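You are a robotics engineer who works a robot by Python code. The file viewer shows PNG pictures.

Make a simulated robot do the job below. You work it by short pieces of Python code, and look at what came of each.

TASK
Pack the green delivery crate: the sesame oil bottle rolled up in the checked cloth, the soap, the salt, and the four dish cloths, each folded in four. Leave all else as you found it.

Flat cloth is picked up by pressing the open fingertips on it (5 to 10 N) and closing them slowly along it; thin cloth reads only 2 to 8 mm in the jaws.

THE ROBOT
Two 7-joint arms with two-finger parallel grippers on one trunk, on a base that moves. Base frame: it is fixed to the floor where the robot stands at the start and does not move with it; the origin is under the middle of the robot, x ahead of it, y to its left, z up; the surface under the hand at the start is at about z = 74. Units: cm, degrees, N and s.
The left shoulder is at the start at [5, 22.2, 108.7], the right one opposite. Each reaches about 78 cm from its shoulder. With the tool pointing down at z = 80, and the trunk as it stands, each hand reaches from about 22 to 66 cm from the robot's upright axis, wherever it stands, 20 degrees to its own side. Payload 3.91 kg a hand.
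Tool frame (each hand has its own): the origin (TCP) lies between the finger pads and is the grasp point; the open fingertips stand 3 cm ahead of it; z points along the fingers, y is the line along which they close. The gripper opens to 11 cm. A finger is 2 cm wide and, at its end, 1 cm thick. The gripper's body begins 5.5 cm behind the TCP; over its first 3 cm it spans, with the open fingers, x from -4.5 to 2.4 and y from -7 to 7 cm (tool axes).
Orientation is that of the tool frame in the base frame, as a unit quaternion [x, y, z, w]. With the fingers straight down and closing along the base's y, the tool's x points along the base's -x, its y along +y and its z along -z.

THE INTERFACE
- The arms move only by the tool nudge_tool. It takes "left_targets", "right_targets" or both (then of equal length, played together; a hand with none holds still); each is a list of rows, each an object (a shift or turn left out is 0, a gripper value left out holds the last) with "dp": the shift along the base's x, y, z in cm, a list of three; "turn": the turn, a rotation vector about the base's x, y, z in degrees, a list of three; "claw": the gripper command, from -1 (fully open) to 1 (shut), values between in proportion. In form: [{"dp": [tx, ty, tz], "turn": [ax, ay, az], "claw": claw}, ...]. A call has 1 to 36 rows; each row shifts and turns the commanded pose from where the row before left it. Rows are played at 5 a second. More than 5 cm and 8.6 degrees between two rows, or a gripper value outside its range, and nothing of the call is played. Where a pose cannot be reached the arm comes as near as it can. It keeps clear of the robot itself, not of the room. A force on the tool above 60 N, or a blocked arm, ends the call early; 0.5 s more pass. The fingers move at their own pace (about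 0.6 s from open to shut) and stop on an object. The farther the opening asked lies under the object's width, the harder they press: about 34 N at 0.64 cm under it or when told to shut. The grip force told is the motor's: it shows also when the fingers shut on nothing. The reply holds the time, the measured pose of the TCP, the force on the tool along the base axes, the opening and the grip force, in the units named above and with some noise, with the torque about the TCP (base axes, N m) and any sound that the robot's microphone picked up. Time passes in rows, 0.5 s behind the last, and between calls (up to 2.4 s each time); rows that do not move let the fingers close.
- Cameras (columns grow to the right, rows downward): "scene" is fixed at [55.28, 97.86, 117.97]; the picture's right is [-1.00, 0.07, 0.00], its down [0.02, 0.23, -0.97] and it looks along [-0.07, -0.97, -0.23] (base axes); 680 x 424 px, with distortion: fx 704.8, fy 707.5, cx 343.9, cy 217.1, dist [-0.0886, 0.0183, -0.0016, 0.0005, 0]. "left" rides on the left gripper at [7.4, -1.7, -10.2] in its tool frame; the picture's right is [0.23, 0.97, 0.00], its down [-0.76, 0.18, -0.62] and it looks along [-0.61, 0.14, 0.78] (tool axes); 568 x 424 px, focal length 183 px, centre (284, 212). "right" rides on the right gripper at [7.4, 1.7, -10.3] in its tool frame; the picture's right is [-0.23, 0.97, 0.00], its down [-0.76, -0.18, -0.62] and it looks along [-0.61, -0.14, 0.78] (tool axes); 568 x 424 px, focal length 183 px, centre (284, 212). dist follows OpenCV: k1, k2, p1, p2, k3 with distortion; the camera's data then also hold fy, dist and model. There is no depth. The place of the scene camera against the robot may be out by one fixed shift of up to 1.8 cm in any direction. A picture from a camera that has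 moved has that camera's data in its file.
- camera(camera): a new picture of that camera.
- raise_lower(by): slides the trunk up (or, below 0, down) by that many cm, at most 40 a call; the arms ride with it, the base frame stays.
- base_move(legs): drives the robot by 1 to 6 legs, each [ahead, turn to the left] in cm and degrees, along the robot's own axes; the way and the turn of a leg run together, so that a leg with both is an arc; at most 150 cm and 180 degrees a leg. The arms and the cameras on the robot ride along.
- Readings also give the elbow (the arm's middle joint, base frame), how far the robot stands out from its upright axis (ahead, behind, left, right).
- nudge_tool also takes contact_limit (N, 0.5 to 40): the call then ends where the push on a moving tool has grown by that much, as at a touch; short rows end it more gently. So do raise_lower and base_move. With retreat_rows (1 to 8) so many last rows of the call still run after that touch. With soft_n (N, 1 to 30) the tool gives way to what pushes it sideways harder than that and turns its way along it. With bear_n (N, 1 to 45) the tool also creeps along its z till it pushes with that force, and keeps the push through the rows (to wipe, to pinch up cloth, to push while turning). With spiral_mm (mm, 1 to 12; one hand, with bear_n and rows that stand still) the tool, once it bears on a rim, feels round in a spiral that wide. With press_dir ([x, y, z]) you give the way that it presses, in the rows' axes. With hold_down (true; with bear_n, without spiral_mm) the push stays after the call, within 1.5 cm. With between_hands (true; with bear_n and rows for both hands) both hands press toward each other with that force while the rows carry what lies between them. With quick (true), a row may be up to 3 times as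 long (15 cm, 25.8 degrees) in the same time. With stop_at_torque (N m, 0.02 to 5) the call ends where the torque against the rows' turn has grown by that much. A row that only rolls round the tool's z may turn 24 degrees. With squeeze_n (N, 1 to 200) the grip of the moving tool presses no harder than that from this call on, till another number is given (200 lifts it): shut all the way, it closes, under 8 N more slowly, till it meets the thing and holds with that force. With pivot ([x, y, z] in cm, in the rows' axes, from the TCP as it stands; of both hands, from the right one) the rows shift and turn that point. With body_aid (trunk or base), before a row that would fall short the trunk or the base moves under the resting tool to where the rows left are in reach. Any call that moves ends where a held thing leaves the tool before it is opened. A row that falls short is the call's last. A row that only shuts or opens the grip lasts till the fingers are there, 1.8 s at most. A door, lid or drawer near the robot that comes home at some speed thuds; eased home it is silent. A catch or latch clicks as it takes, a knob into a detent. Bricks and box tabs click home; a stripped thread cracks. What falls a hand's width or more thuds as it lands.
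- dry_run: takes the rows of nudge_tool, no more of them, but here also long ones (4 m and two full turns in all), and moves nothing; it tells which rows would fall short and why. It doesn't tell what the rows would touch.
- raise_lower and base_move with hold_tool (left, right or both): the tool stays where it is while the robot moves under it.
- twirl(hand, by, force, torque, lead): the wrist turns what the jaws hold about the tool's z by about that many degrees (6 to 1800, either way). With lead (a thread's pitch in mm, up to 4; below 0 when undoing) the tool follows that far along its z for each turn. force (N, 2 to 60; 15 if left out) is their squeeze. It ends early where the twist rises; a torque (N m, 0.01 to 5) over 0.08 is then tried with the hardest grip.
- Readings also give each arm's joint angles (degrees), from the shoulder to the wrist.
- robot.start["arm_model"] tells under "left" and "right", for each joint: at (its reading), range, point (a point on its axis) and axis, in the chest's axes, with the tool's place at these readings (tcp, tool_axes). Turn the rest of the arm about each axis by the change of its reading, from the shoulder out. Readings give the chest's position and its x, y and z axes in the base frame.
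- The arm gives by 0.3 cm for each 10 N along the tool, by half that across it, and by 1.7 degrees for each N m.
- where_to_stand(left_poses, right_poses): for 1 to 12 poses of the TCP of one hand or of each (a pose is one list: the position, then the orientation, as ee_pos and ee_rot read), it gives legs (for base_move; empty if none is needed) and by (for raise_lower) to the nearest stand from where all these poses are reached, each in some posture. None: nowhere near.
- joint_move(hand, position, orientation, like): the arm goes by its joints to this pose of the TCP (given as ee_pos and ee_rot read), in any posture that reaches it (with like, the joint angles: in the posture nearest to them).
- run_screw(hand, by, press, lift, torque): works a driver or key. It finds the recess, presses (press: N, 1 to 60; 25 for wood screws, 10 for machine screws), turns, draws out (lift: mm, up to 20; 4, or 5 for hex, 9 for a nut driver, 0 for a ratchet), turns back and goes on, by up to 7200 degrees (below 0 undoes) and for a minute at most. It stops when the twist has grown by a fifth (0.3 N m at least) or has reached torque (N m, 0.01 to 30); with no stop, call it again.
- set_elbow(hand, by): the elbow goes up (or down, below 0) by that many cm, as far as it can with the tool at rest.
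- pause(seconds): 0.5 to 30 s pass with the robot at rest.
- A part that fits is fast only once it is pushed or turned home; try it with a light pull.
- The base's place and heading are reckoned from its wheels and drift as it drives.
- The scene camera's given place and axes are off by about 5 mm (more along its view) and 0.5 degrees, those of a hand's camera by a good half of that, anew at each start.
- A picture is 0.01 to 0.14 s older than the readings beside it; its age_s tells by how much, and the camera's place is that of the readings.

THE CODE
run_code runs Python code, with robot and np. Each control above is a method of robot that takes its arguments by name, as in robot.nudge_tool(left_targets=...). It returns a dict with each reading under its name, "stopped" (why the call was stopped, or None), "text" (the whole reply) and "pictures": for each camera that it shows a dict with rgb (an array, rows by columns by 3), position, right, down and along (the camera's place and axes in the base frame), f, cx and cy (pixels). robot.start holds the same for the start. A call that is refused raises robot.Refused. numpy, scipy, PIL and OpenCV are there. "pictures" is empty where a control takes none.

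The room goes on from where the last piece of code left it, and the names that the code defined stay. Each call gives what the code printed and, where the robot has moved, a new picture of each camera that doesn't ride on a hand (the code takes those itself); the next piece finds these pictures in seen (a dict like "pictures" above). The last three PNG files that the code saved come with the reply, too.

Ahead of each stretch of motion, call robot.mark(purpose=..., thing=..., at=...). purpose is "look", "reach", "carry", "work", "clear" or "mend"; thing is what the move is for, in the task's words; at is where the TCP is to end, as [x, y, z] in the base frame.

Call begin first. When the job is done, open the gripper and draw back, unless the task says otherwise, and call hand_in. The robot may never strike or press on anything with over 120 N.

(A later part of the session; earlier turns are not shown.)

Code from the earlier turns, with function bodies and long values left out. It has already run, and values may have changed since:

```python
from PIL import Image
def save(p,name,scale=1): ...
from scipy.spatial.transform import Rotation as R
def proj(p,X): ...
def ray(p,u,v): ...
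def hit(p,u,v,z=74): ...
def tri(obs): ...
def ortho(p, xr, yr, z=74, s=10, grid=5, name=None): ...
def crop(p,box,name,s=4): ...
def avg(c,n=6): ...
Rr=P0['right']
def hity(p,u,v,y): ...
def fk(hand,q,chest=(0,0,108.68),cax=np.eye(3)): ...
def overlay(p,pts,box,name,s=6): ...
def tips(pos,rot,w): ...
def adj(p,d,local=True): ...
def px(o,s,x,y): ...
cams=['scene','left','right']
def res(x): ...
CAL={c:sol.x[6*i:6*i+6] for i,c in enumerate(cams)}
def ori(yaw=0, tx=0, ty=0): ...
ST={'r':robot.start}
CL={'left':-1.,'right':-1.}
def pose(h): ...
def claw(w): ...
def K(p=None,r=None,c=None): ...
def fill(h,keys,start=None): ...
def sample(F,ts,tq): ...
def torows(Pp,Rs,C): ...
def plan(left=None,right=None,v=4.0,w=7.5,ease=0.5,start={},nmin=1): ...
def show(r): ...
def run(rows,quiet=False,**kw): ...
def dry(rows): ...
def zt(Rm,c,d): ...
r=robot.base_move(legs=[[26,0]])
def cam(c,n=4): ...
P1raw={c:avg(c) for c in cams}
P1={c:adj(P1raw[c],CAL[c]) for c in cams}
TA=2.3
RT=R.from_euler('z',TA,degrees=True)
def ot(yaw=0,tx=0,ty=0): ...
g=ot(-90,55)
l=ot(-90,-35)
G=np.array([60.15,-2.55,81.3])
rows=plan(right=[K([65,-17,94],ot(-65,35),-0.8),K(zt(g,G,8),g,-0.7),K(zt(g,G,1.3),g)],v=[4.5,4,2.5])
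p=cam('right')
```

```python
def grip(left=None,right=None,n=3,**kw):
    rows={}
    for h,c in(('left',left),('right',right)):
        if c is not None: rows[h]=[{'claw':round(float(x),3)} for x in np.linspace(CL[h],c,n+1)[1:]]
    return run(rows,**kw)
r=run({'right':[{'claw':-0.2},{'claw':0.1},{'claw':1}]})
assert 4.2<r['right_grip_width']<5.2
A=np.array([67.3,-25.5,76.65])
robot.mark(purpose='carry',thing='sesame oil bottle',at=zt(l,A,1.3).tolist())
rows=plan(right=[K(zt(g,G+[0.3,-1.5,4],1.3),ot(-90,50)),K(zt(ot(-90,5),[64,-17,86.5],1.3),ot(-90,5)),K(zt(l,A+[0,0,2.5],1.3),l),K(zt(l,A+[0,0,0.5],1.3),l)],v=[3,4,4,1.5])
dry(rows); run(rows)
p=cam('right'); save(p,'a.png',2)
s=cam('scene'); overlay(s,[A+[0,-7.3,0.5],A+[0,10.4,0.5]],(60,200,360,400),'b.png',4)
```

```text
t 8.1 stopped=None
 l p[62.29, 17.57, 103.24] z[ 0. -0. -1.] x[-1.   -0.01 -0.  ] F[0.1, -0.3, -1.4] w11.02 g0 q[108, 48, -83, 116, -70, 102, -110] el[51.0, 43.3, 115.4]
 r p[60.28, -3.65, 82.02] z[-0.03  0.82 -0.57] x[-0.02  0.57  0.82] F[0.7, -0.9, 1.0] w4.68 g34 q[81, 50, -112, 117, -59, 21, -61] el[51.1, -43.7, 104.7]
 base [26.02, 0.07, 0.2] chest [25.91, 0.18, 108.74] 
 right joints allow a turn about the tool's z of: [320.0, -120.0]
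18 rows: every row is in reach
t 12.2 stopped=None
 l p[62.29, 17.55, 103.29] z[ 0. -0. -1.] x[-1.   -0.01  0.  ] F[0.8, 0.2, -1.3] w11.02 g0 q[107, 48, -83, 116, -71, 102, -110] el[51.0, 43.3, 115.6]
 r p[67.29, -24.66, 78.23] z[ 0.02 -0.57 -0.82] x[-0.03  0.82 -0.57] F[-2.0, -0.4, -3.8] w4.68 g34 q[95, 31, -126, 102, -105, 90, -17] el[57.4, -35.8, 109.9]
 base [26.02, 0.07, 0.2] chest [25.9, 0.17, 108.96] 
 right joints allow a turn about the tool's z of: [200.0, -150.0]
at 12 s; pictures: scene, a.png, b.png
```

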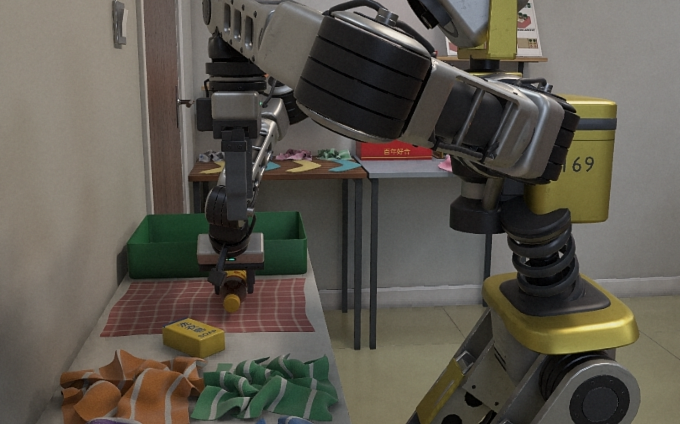

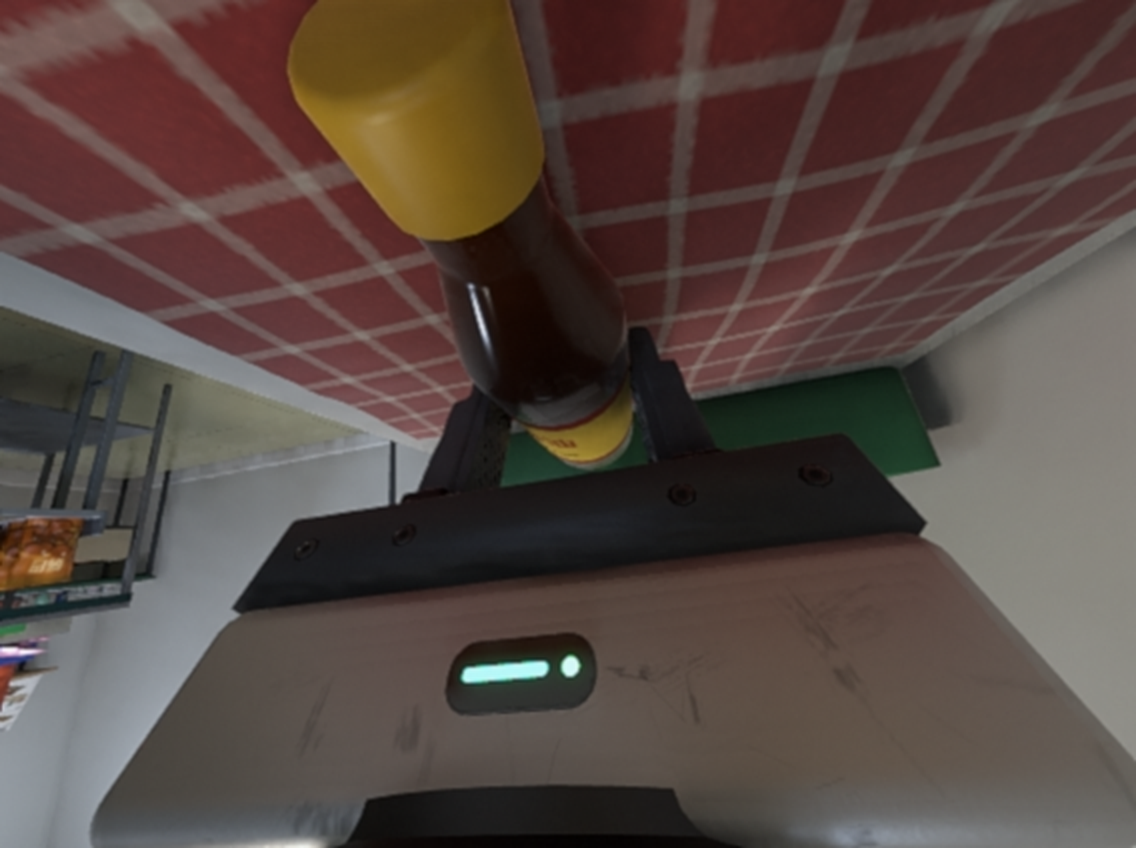

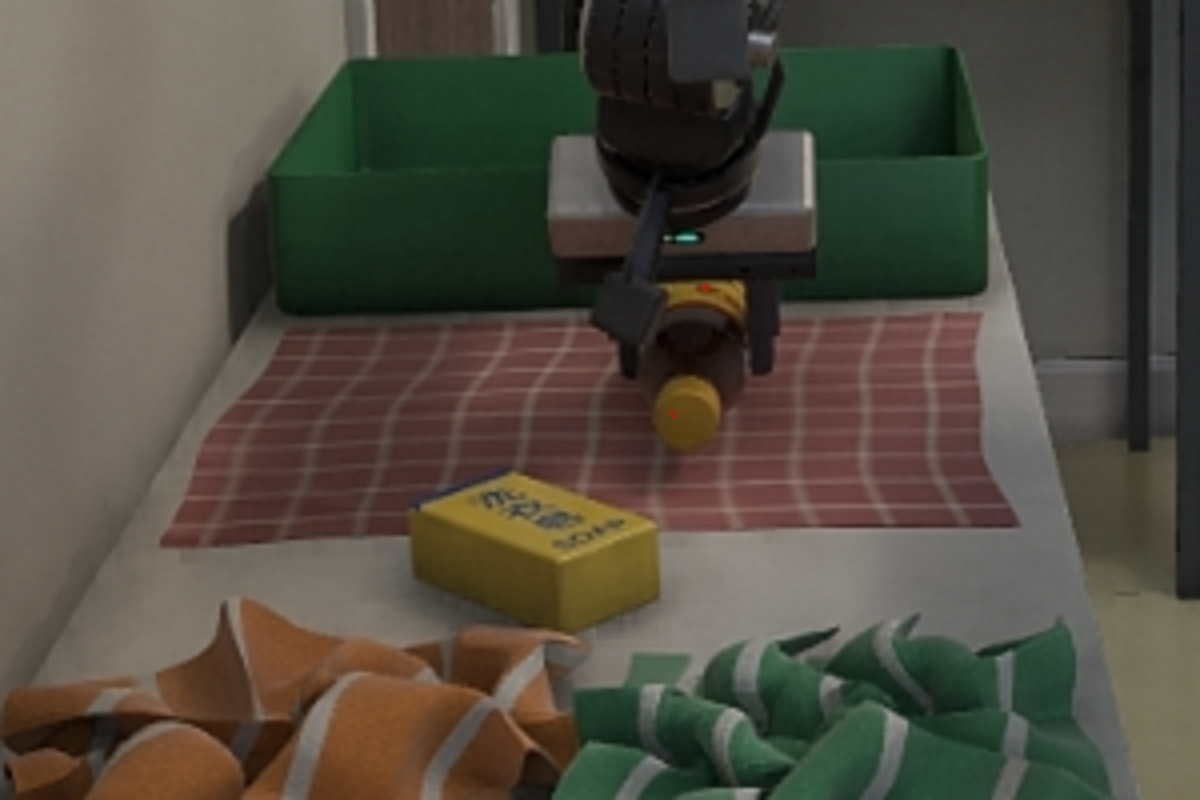

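```python
r=run({'right':[{'dp':[0,0,-0.2]}]*5},contact_limit=5)
```

```text
t 13.8 stopped=stopped in row 5 (right hand): the force on the tool changed by as much as was asked; the commanded pose now lies on the row's line, as far along as the tool got
 l p[62.29, 17.56, 103.23] z[ 0. -0. -1.] x[-1.   -0.01  0.  ] F[0.7, 0.8, -0.3] w11.02 g0 q[107, 48, -83, 116, -71, 102, -109] el[51.0, 43.3, 115.5]
 r p[67.25, -24.72, 77.69] z[ 0.02 -0.57 -0.82] x[-0.03  0.82 -0.57] F[-1.7, -0.7, -2.5] w4.72 g35 q[94, 31, -126, 102, -106, 89, -17] el[57.5, -35.8, 109.6]
 base [26.02, 0.07, 0.2] chest [25.91, 0.17, 108.93] 
 right joints allow a turn about the tool's z of: [200.0, -150.0] | stopped in row 5 (right hand): the force on the tool changed by as much as was asked; the commanded pose now lies on the row's line, as far along as the tool got
at 14 s; pictures: scene
```

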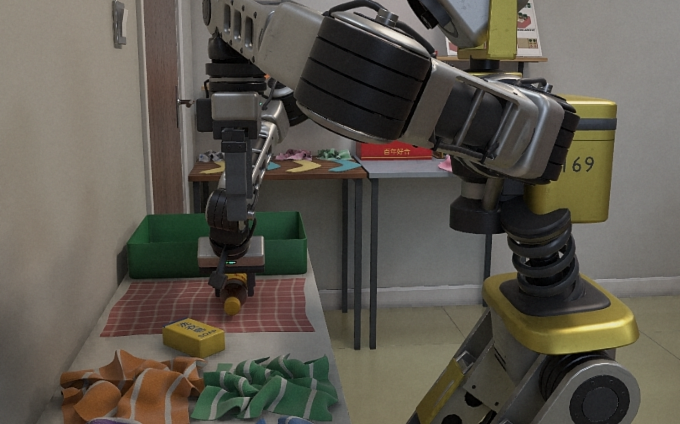

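```python
robot.mark(purpose='clear',thing='sesame oil bottle',at=pose('right')[0].tolist())
r=run({'right':[{'claw':claw(4.7)},{'claw':claw(5.2)},{'claw':claw(5.8)},{'claw':claw(6.6)}]})
p=cam('right'); save(p,'a.png',2)
s=cam('scene'); crop(s,(150,230,330,350),'b.png',6)
print(robot.camera(camera='right')['text'])
```

```text
t 15.5 stopped=None
 l p[62.29, 17.57, 103.24] z[ 0. -0. -1.] x[-1.   -0.01 -0.  ] F[0.7, 0.7, -0.4] w11.02 g0 q[107, 48, -83, 116, -71, 102, -109] el[51.0, 43.3, 115.5]
 r p[67.25, -24.73, 77.69] z[ 0.02 -0.57 -0.82] x[-0.03  0.82 -0.57] F[-1.6, -0.9, -0.3] w6.59 g0 q[94, 31, -126, 102, -106, 89, -17] el[57.5, -35.8, 109.6]
 base [26.02, 0.07, 0.2] chest [25.9, 0.18, 108.93] 
 right joints allow a turn about the tool's z of: [200.0, -150.0]
taken
at 16 s; pictures: scene, a.png, b.png
```

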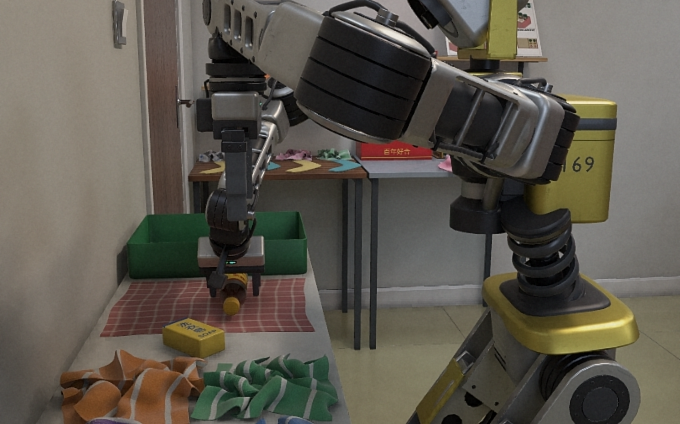

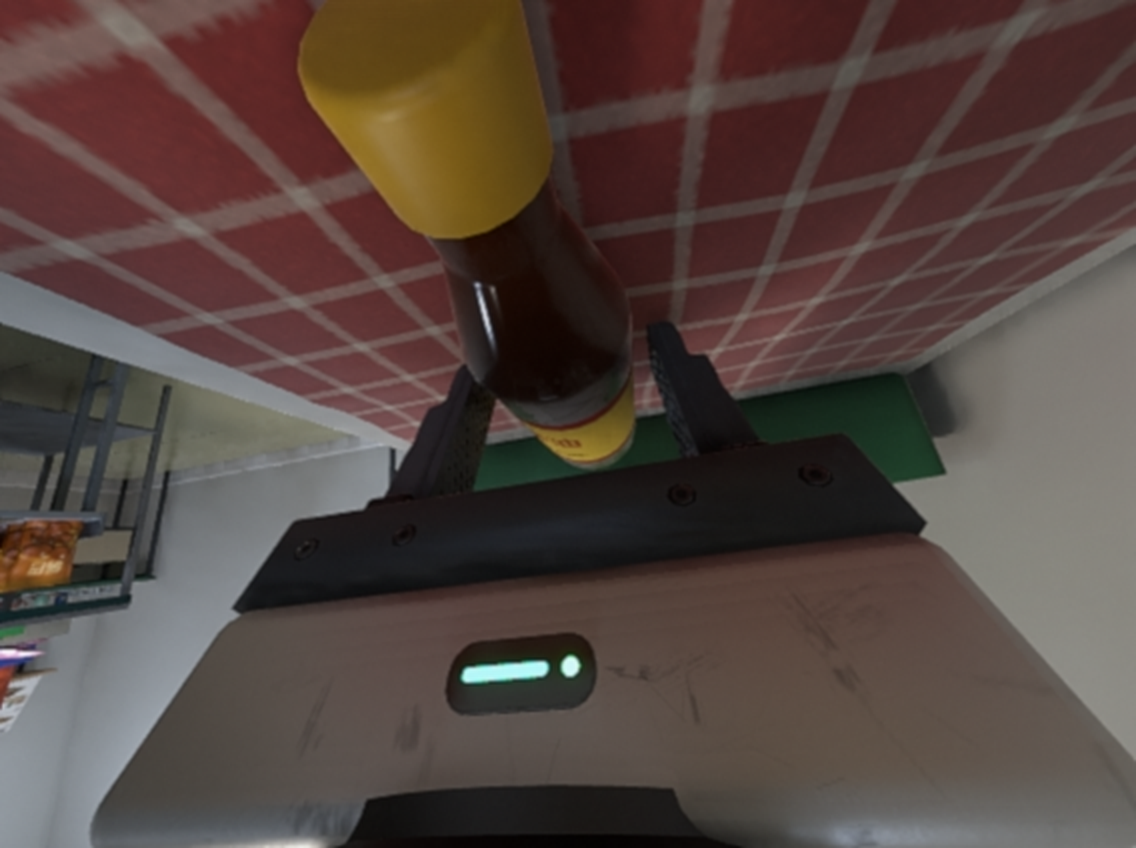

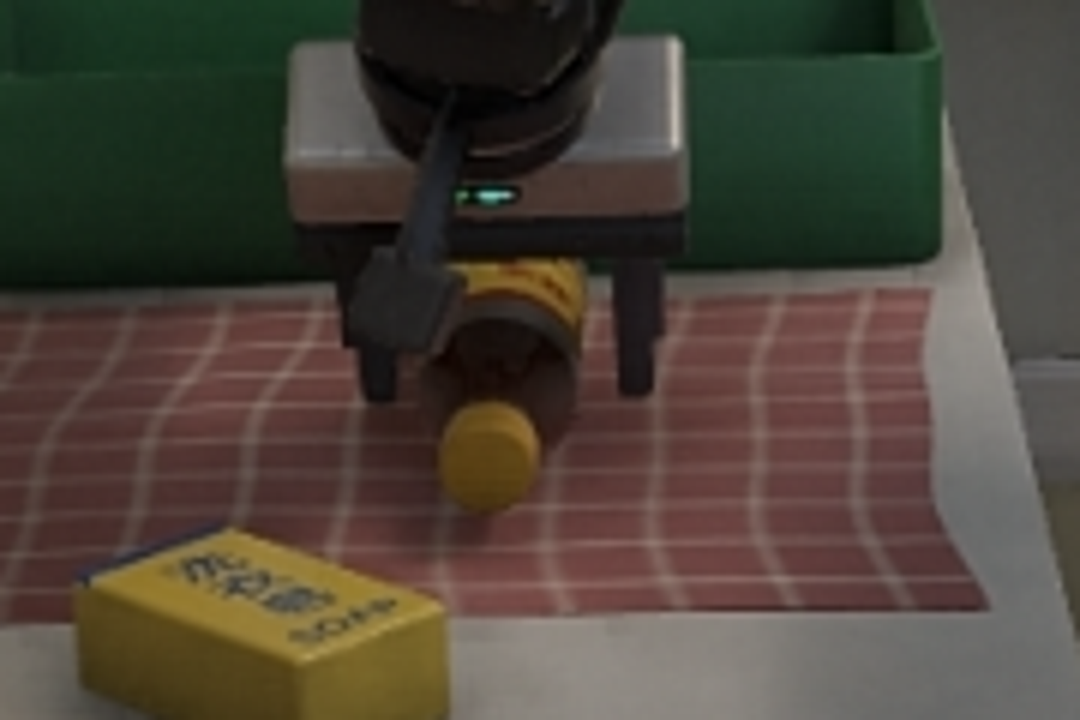

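```python
o0=ot(0)
pl=np.array([54.8,-13.6,81.0]); pr=np.array([55.6,-34.6,81.0])
rows=plan(right=[K([67.2,-23,83],ot(-88,-28)),K([61,-31,86.5],ot(-40,-5),claw(5)),K(pr,o0,claw(4))],
          left=[K([61,13,100],None,claw(9)),K([56.5,-3,90],o0,claw(6)),K(pl,o0,claw(4))],v=4.2)
d=dry(rows)
if 'every row' in d['text']:
    robot.mark(purpose='reach',thing='checked cloth',at=pr.tolist())
    run(rows)
    pL=cam('left');pR=cam('right')
    save(pL,'a.png',2);save(pR,'b.png',2)
    a=ortho(pL,(48,70),(-40,-5),z=74.1,s=20);b=ortho(pR,(48,70),(-43,-8),z=74.1,s=20)
    im=Image.new('RGB',(a.width*2,a.height));im.paste(a,(0,0));im.paste(b,(a.width,0));im.save('c.png')
```

```text
16 rows: every row is in reach
t 19.3 stopped=None
 l p[54.79, -13.62, 80.98] z[-0.  0. -1.] x[-1.   -0.04  0.  ] F[0.6, 0.0, -0.3] w3.89 g0 q[85, -12, -103, 90, -95, 79, -75] el[59.3, 14.3, 105.9]
 r p[55.54, -34.56, 80.97] z[ 0.  0. -1.] x[-1.   -0.04 -0.  ] F[0.3, 0.2, -0.5] w3.96 g0 q[101, 88, -122, 129, -103, 74, -140] el[33.8, -51.7, 108.4]
 base [26.02, 0.07, 0.2] chest [25.9, 0.18, 108.96] 
 left joints allow a turn about the tool's z of: [90.0, -250.0] | right joints allow a turn about the tool's z of: [310.0, -30.0]
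at 19 s; pictures: scene, a.png, b.png, c.png
```

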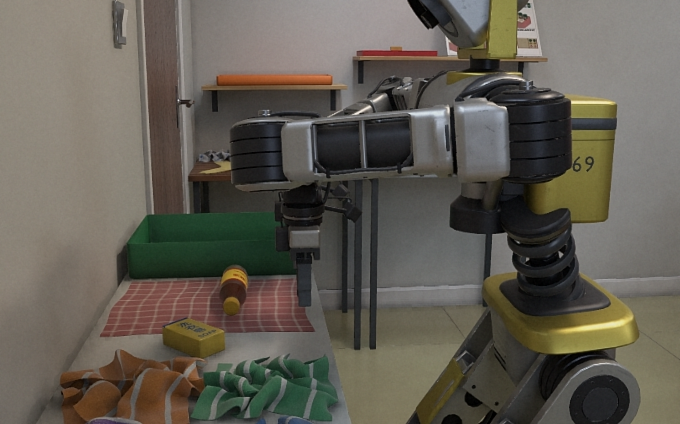

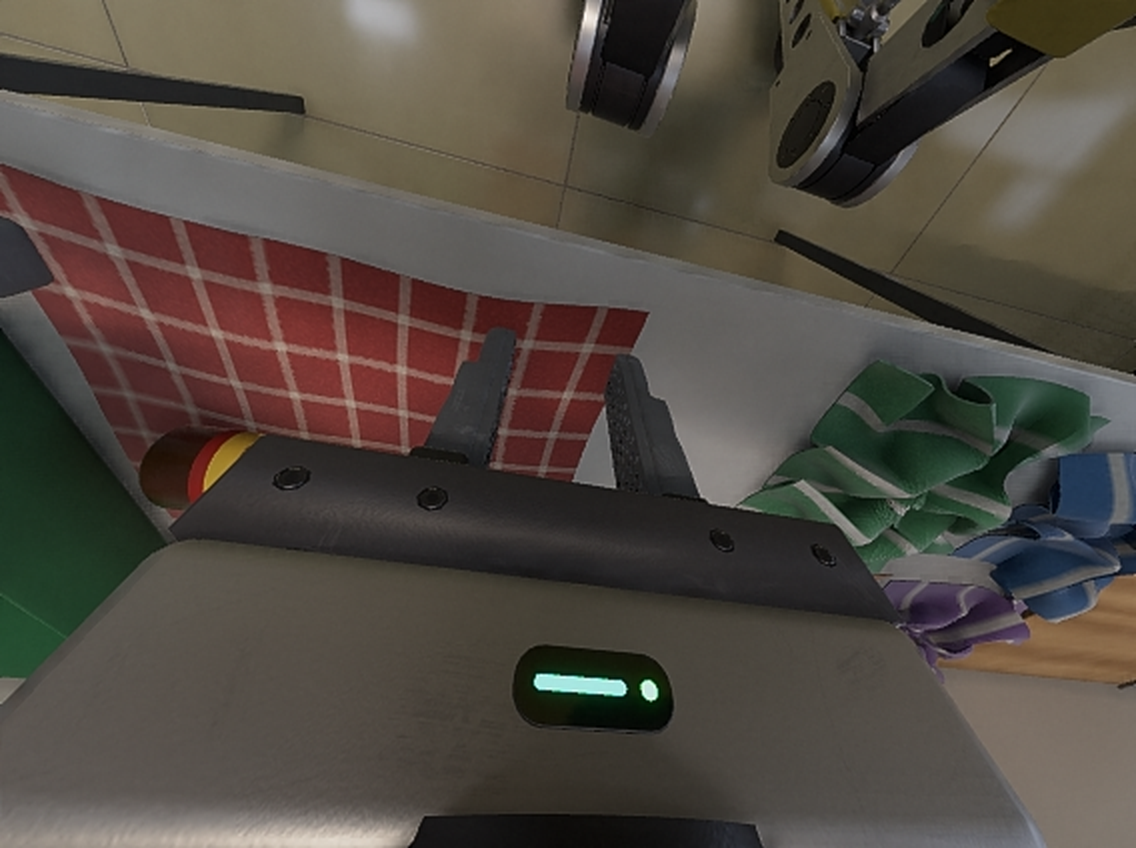

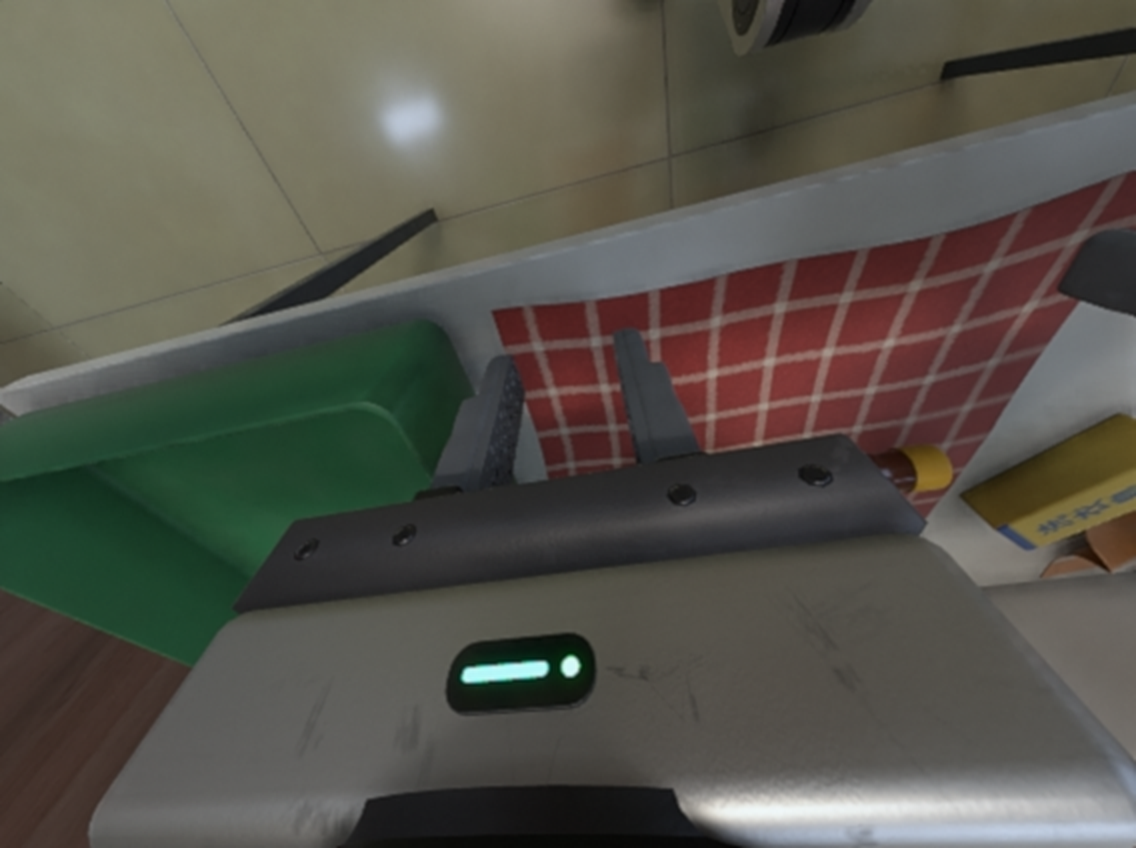

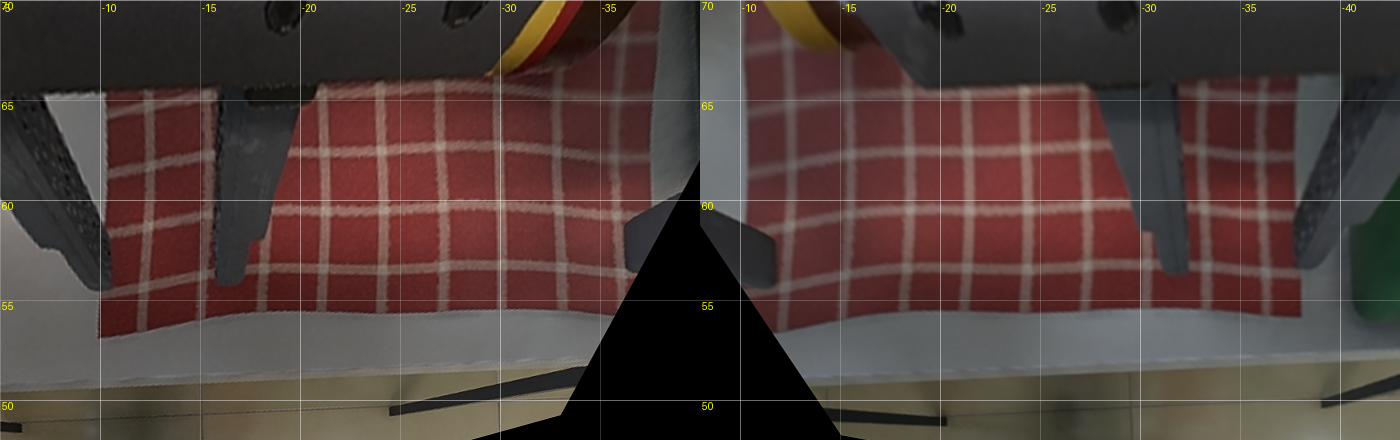

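```python
robot.mark(purpose='reach',thing='checked cloth',at=[55.5,-32.7,77.2])
run(plan(left=[K([55.0,-13.6,77.35])],right=[K([55.5,-34.5,77.35])],v=1.6))
def pinch(dl=None,dr=None,w=4,n=7,F=7,pre=3,**kw):
    rows={}
    for h,d in(('left',dl),('right',dr)):
        if d is None: continue
        rows[h]=[{'claw':claw(w)}]*pre+[{'dp':(np.array(d,float)/n).tolist(),'claw':round(float(c),3)} for c in np.linspace(claw(w),1,n+1)[1:]]+[{'claw':1}]
    return run(rows,bear_n=F,**kw)
r=pinch([0,-1.8,0],[0,1.8,0])
pL=cam('left');pR=cam('right'); s=cam('scene')
crop(pL,(140,100,440,280),'a.png',4);crop(pR,(140,100,440,280),'b.png',4);crop(s,(180,230,360,350),'c.png',6)
```

```text
t 20.6 stopped=None
 l p[55.0, -13.63, 77.4] z[-0. -0. -1.] x[-1.   -0.04  0.  ] F[0.5, 0.0, 0.2] w3.89 g0 q[81, -13, -106, 87, -98, 75, -76] el[58.9, 14.0, 104.0]
 r p[55.55, -34.55, 77.37] z[ 0.  0. -1.] x[-1.   -0.04 -0.  ] F[1.3, 0.6, 0.6] w3.96 g0 q[96, 85, -124, 126, -107, 67, -138] el[35.4, -51.5, 108.3]
 base [26.02, 0.07, 0.2] chest [25.9, 0.17, 108.96] 
 left joints allow a turn about the tool's z of: [90.0, -270.0] | right joints allow a turn about the tool's z of: [310.0, -30.0]
t 23.0 stopped=None
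 l p[54.96, -15.39, 77.15] z[ 0.  0. -1.] x[-1.   -0.04 -0.  ] F[-0.1, 2.8, 7.8] w0.18 g34 q[80, -17, -106, 82, -98, 75, -77] el[58.3, 12.2, 103.7]
 r p[55.58, -32.74, 77.11] z[ 0.01  0.   -1.  ] x[-1.   -0.04 -0.01] F[-0.2, -2.2, 6.8] w0.76 g12 q[94, 82, -124, 127, -109, 66, -133] el[37.0, -51.2, 108.3]
 base [26.02, 0.07, 0.2] chest [25.84, 0.22, 108.97] 
 left joints allow a turn about the tool's z of: [90.0, -280.0] | right joints allow a turn about the tool's z of: [300.0, -40.0]
at 23 s; pictures: scene, a.png, b.png, c.png
```

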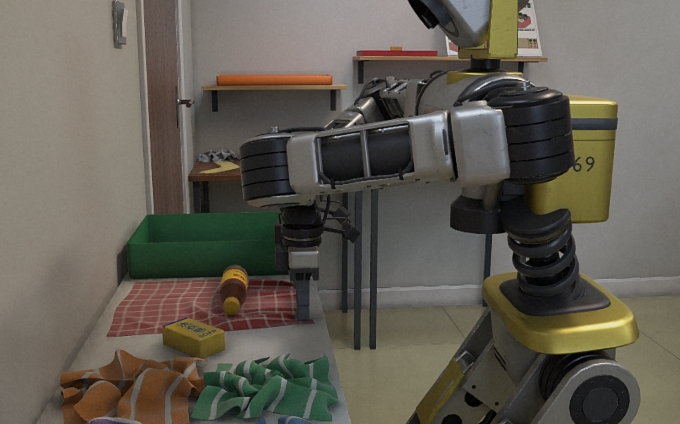

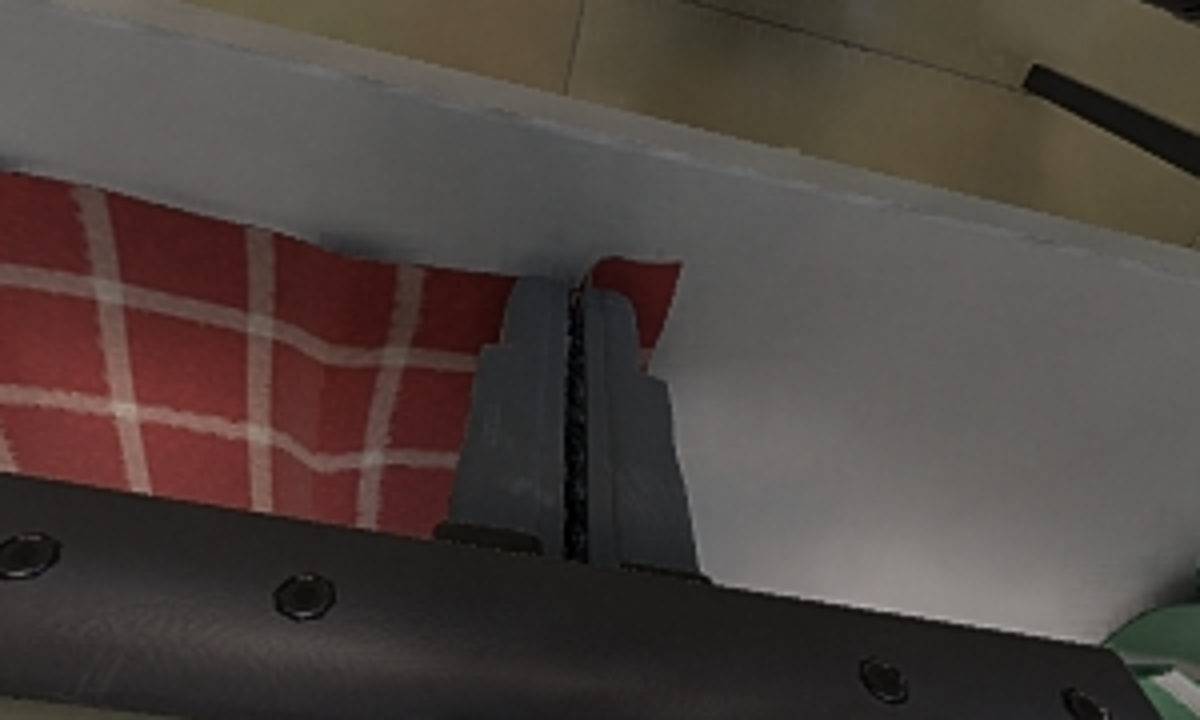

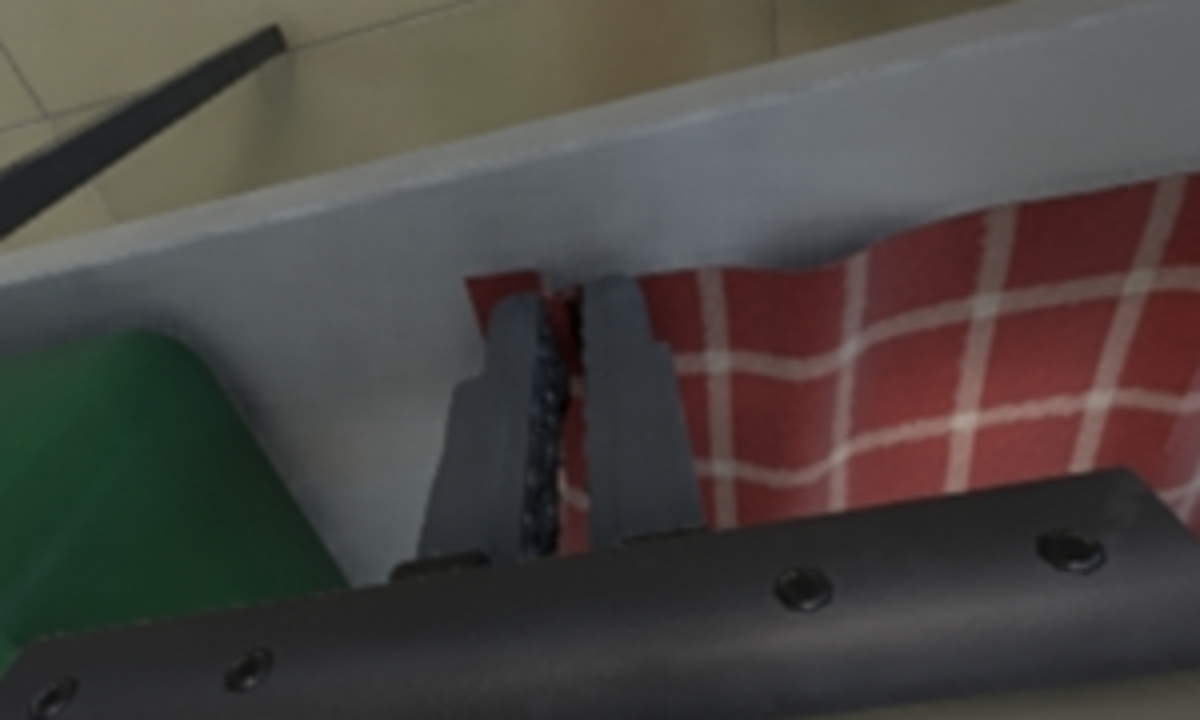

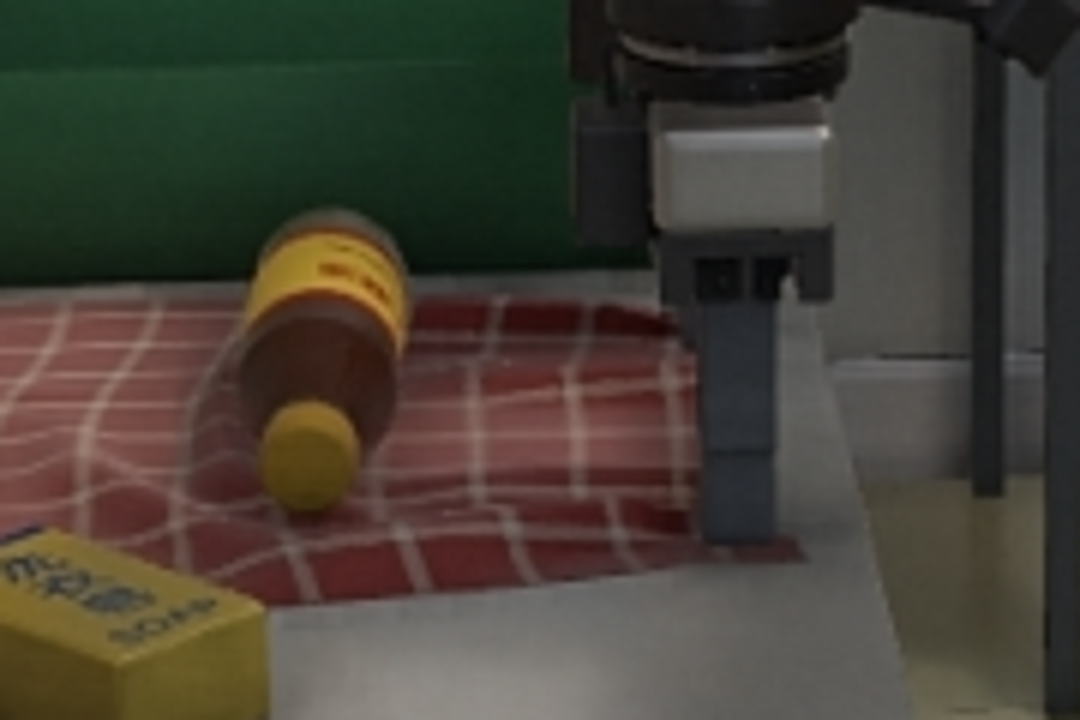

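```python
def tcp_for(Rm,pt,off): return np.array(pt,float)-Rm.as_matrix()@np.array(off,float)
arc=[(57.2,76.8,0),(60.0,80.6,0.15),(64.8,82.6,0.45),(68.8,81.3,0.8),(70.9,78.4,1.0)]
def arckeys(y,dx,tmax):
    return [K(tcp_for(ot(0,0,tmax*t),[x+dx,y+0.04*(x-56),z],[-1,0,3]),ot(0,0,tmax*t),1) for x,z,t in arc]
rows=plan(left=arckeys(-15.3,-0.4,6),right=arckeys(-32.9,0.2,25),v=1.8,w=3.5)
for h in rows: rows[h]=[{'claw':1}]+rows[h]
d=dry(rows)
if 'every row' in d['text']:
    robot.mark(purpose='work',thing='checked cloth',at=arckeys(-32.9,0.2,25)[-1][0].tolist())
    run(rows)
    pL=cam('left');pR=cam('right'); s=cam('scene')
    crop(pL,(0,0,568,300),'a.png',2);crop(pR,(0,0,568,300),'b.png',2);crop(s,(130,230,330,350),'c.png',6)
```

```text
15 rows: every row is in reach
t 26.4 stopped=None
 l p[69.79, -14.74, 81.2] z[-0.11 -0.   -0.99] x[-0.99 -0.04  0.11] F[-0.5, 0.2, 0.2] w0.18 g34 q[81, -21, -98, 42, -86, 84, -115] el[57.5, 10.0, 104.7]
 r p[71.36, -32.27, 81.24] z[-0.42 -0.01 -0.91] x[-0.91 -0.03  0.42] F[1.3, -1.0, 1.0] w0.76 g12 q[91, 44, -114, 69, -72, 92, -160] el[54.0, -41.1, 108.6]
 base [26.02, 0.07, 0.2] chest [25.9, 0.16, 109.1] 
 left joints allow a turn about the tool's z of: [50.0, -290.0] | right joints allow a turn about the tool's z of: [340.0, -10.0]
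at 27 s; pictures: scene, a.png, b.png, c.png
```

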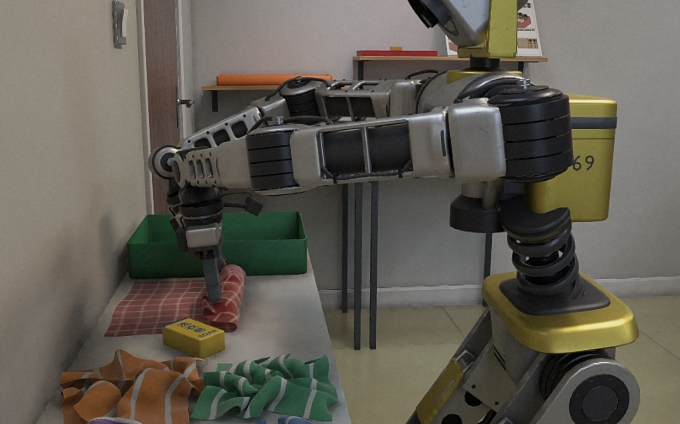

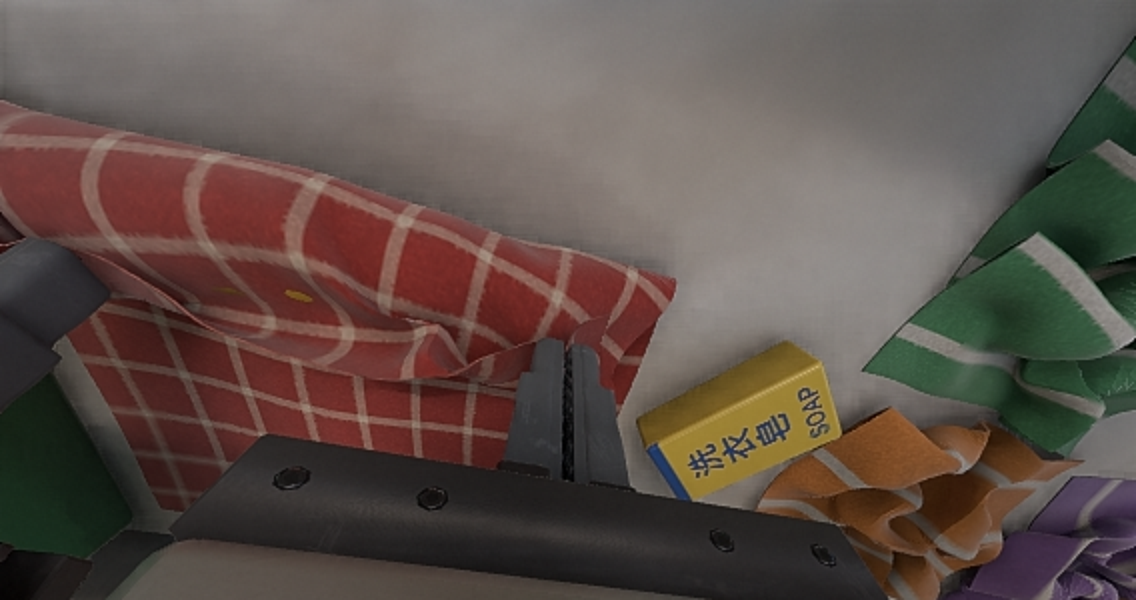

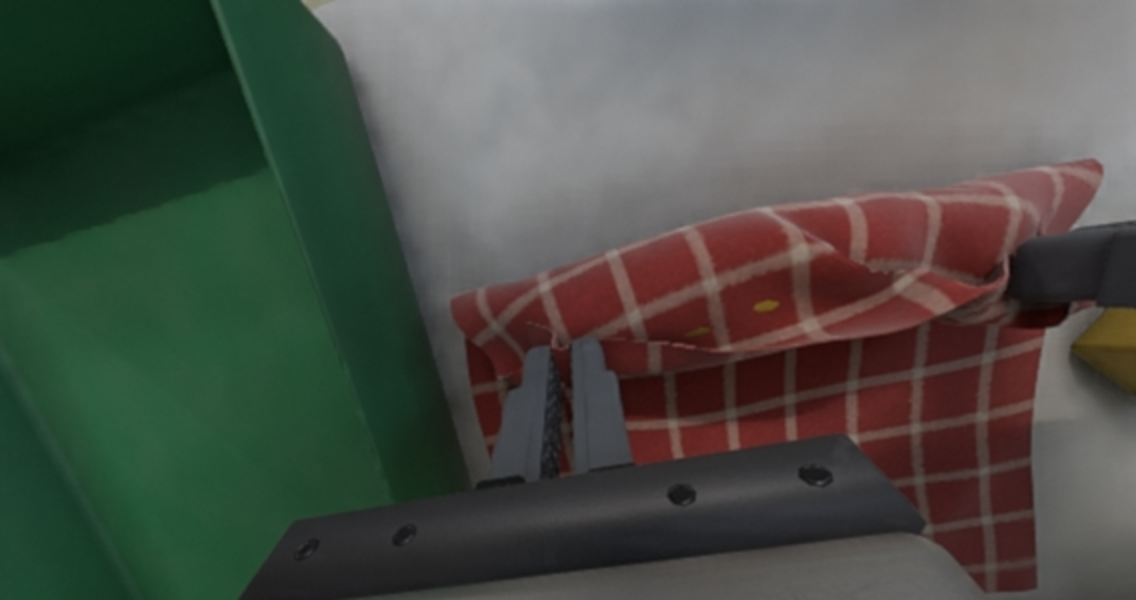

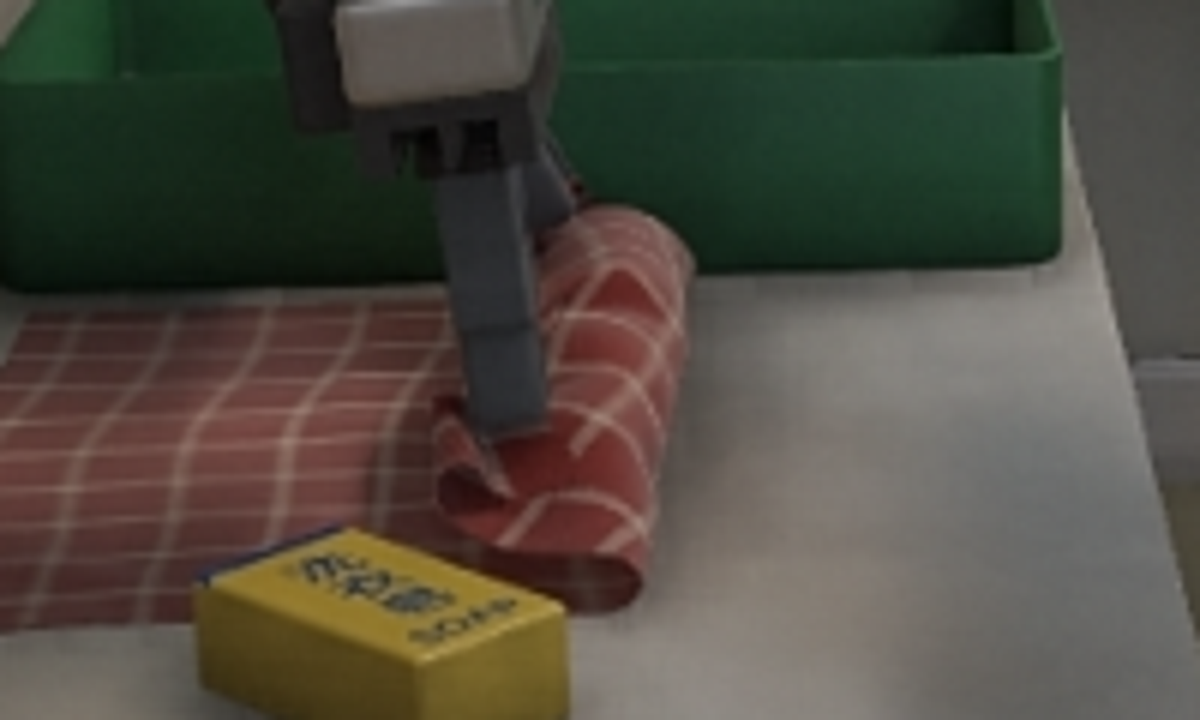

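```python
pl,rl=pose('left'); pr,rr=pose('right')
robot.mark(purpose='clear',thing='checked cloth',at=[66,-28,88])
rows=plan(left=[K(pl+[0.2,0.8,0],None,claw(2.5)),K(pl+[1.8,1.3,0.3],ot(0,0,3),claw(3.5)),K(pl+[1.5,3.5,6],ot(0)),K([64,0,95],None,claw(6)),K([61,10,101],None,claw(8))],
          right=[K(pr+[0.2,-0.6,0],None,claw(2.5)),K(pr+[2.0,-1,0.2],None,claw(3.5)),K(pr+[2.2,-0.5,4],ot(-10,0,18)),K([69,-30,87],ot(-45,0,0),claw(6)),K([63.5,-26.5,85],ot(-90,0,-25),claw(7))],v=[0.35,1,3,4,4])
d=dry(rows)
if 'every row' in d['text']:
    run(rows)
    pL=cam('left');pR=cam('right'); s=cam('scene')
    crop(pL,(0,0,284,300),'a.png',3);crop(pR,(0,0,568,300),'b.png',2);crop(s,(130,230,330,350),'c.png',6)
```

```text
20 rows: every row is in reach
t 31.0 stopped=None
 l p[61.02, 9.97, 101.03] z[-0. -0. -1.] x[-1.   -0.04  0.  ] F[0.6, -1.2, -0.9] w7.88 g0 q[104, 35, -83, 116, -73, 98, -95] el[55.5, 37.9, 115.3]
 r p[63.6, -26.46, 85.0] z[ 0.42  0.02 -0.91] x[-0.04  1.    0.  ] F[-0.6, -0.9, 0.3] w6.95 g0 q[102, 75, -119, 135, -124, 64, -23] el[40.6, -50.3, 109.8]
 base [26.02, 0.07, 0.2] chest [25.9, 0.17, 108.81] 
 left joints allow a turn about the tool's z of: [80.0, -300.0] | right joints allow a turn about the tool's z of: [200.0, -150.0]
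at 31 s; pictures: scene, a.png, b.png, c.png
```

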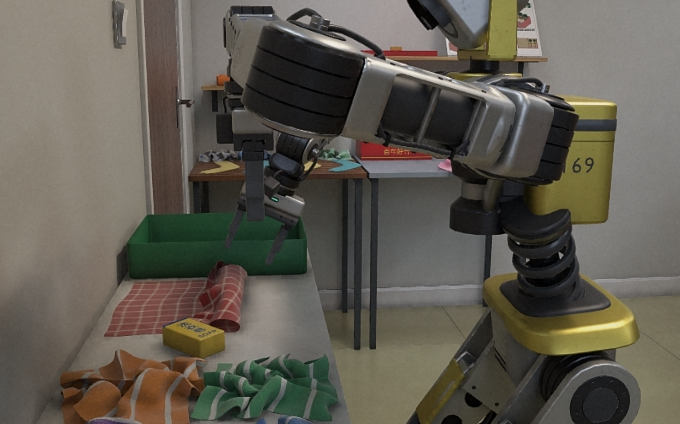

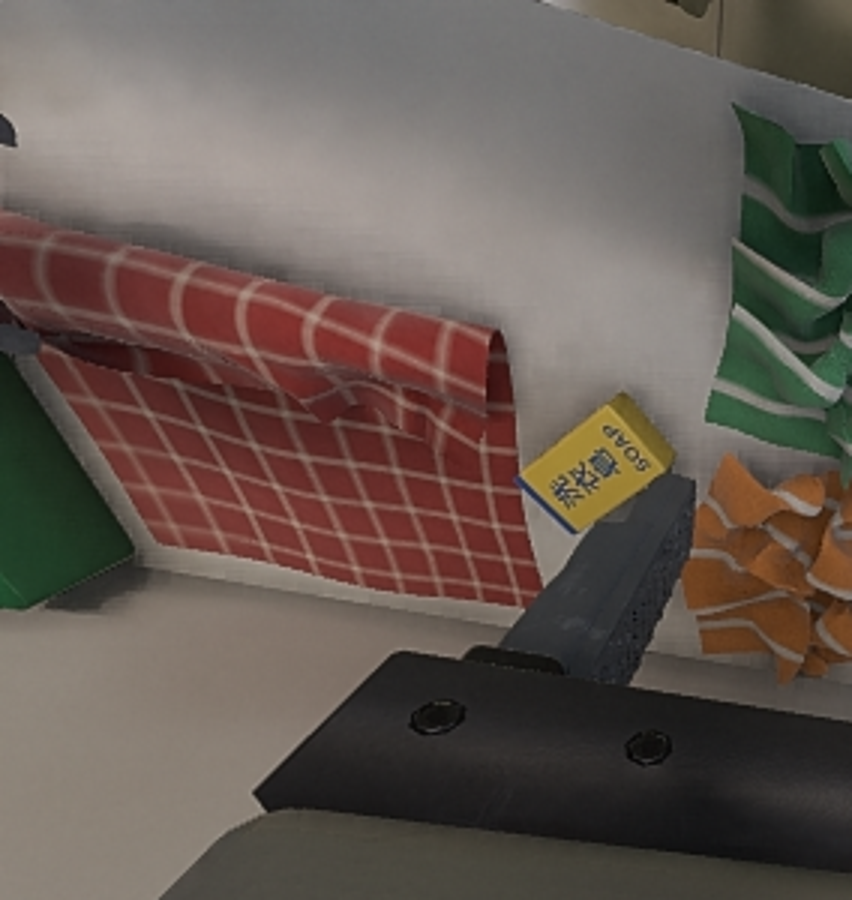

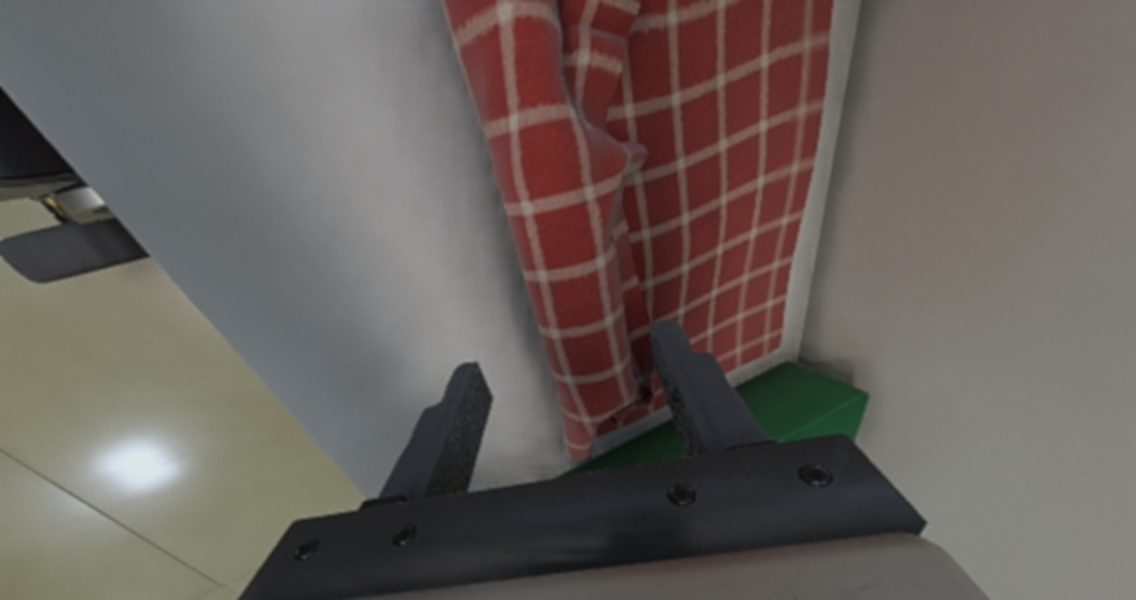

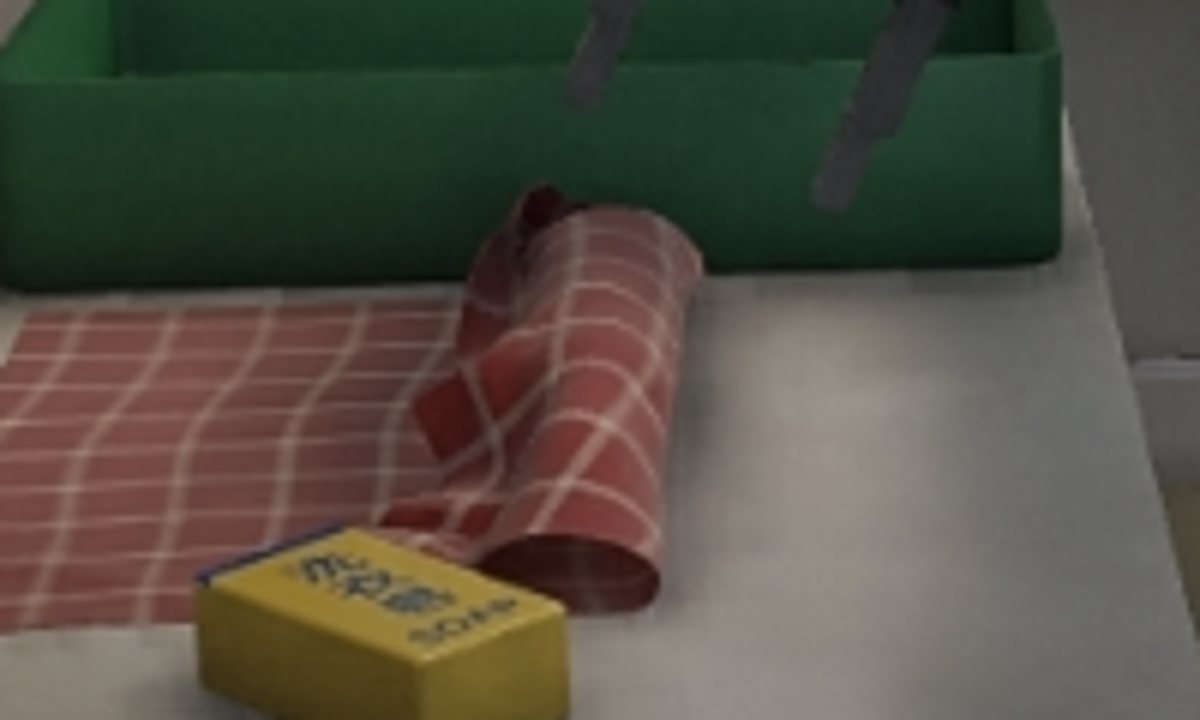

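```python
def circ(c,r,n=24,ang=TA):
    a=np.linspace(0,2*np.pi,n,endpoint=False); ex=np.array([np.cos(np.radians(ang)),np.sin(np.radians(ang)),0])
    return [np.array(c)+r*(np.cos(t)*ex+np.sin(t)*np.array([0,0,1])) for t in a]
def rollpts(x,r=2.55,z=76.5,ys=(-32.8,-26,-22)):
    return sum([circ([x-0.04*(y+26),y,z],r) for y in ys],[])
overlay(s,rollpts(67.3),(170,240,290,340),'a.png',9)
overlay(pR,rollpts(67.3),(180,0,400,240),'b.png',4)
overlay(pL,rollpts(67.3),(0,30,200,180),'c.png',6)
```

```text
at 31 s; pictures: a.png, b.png, c.png
```

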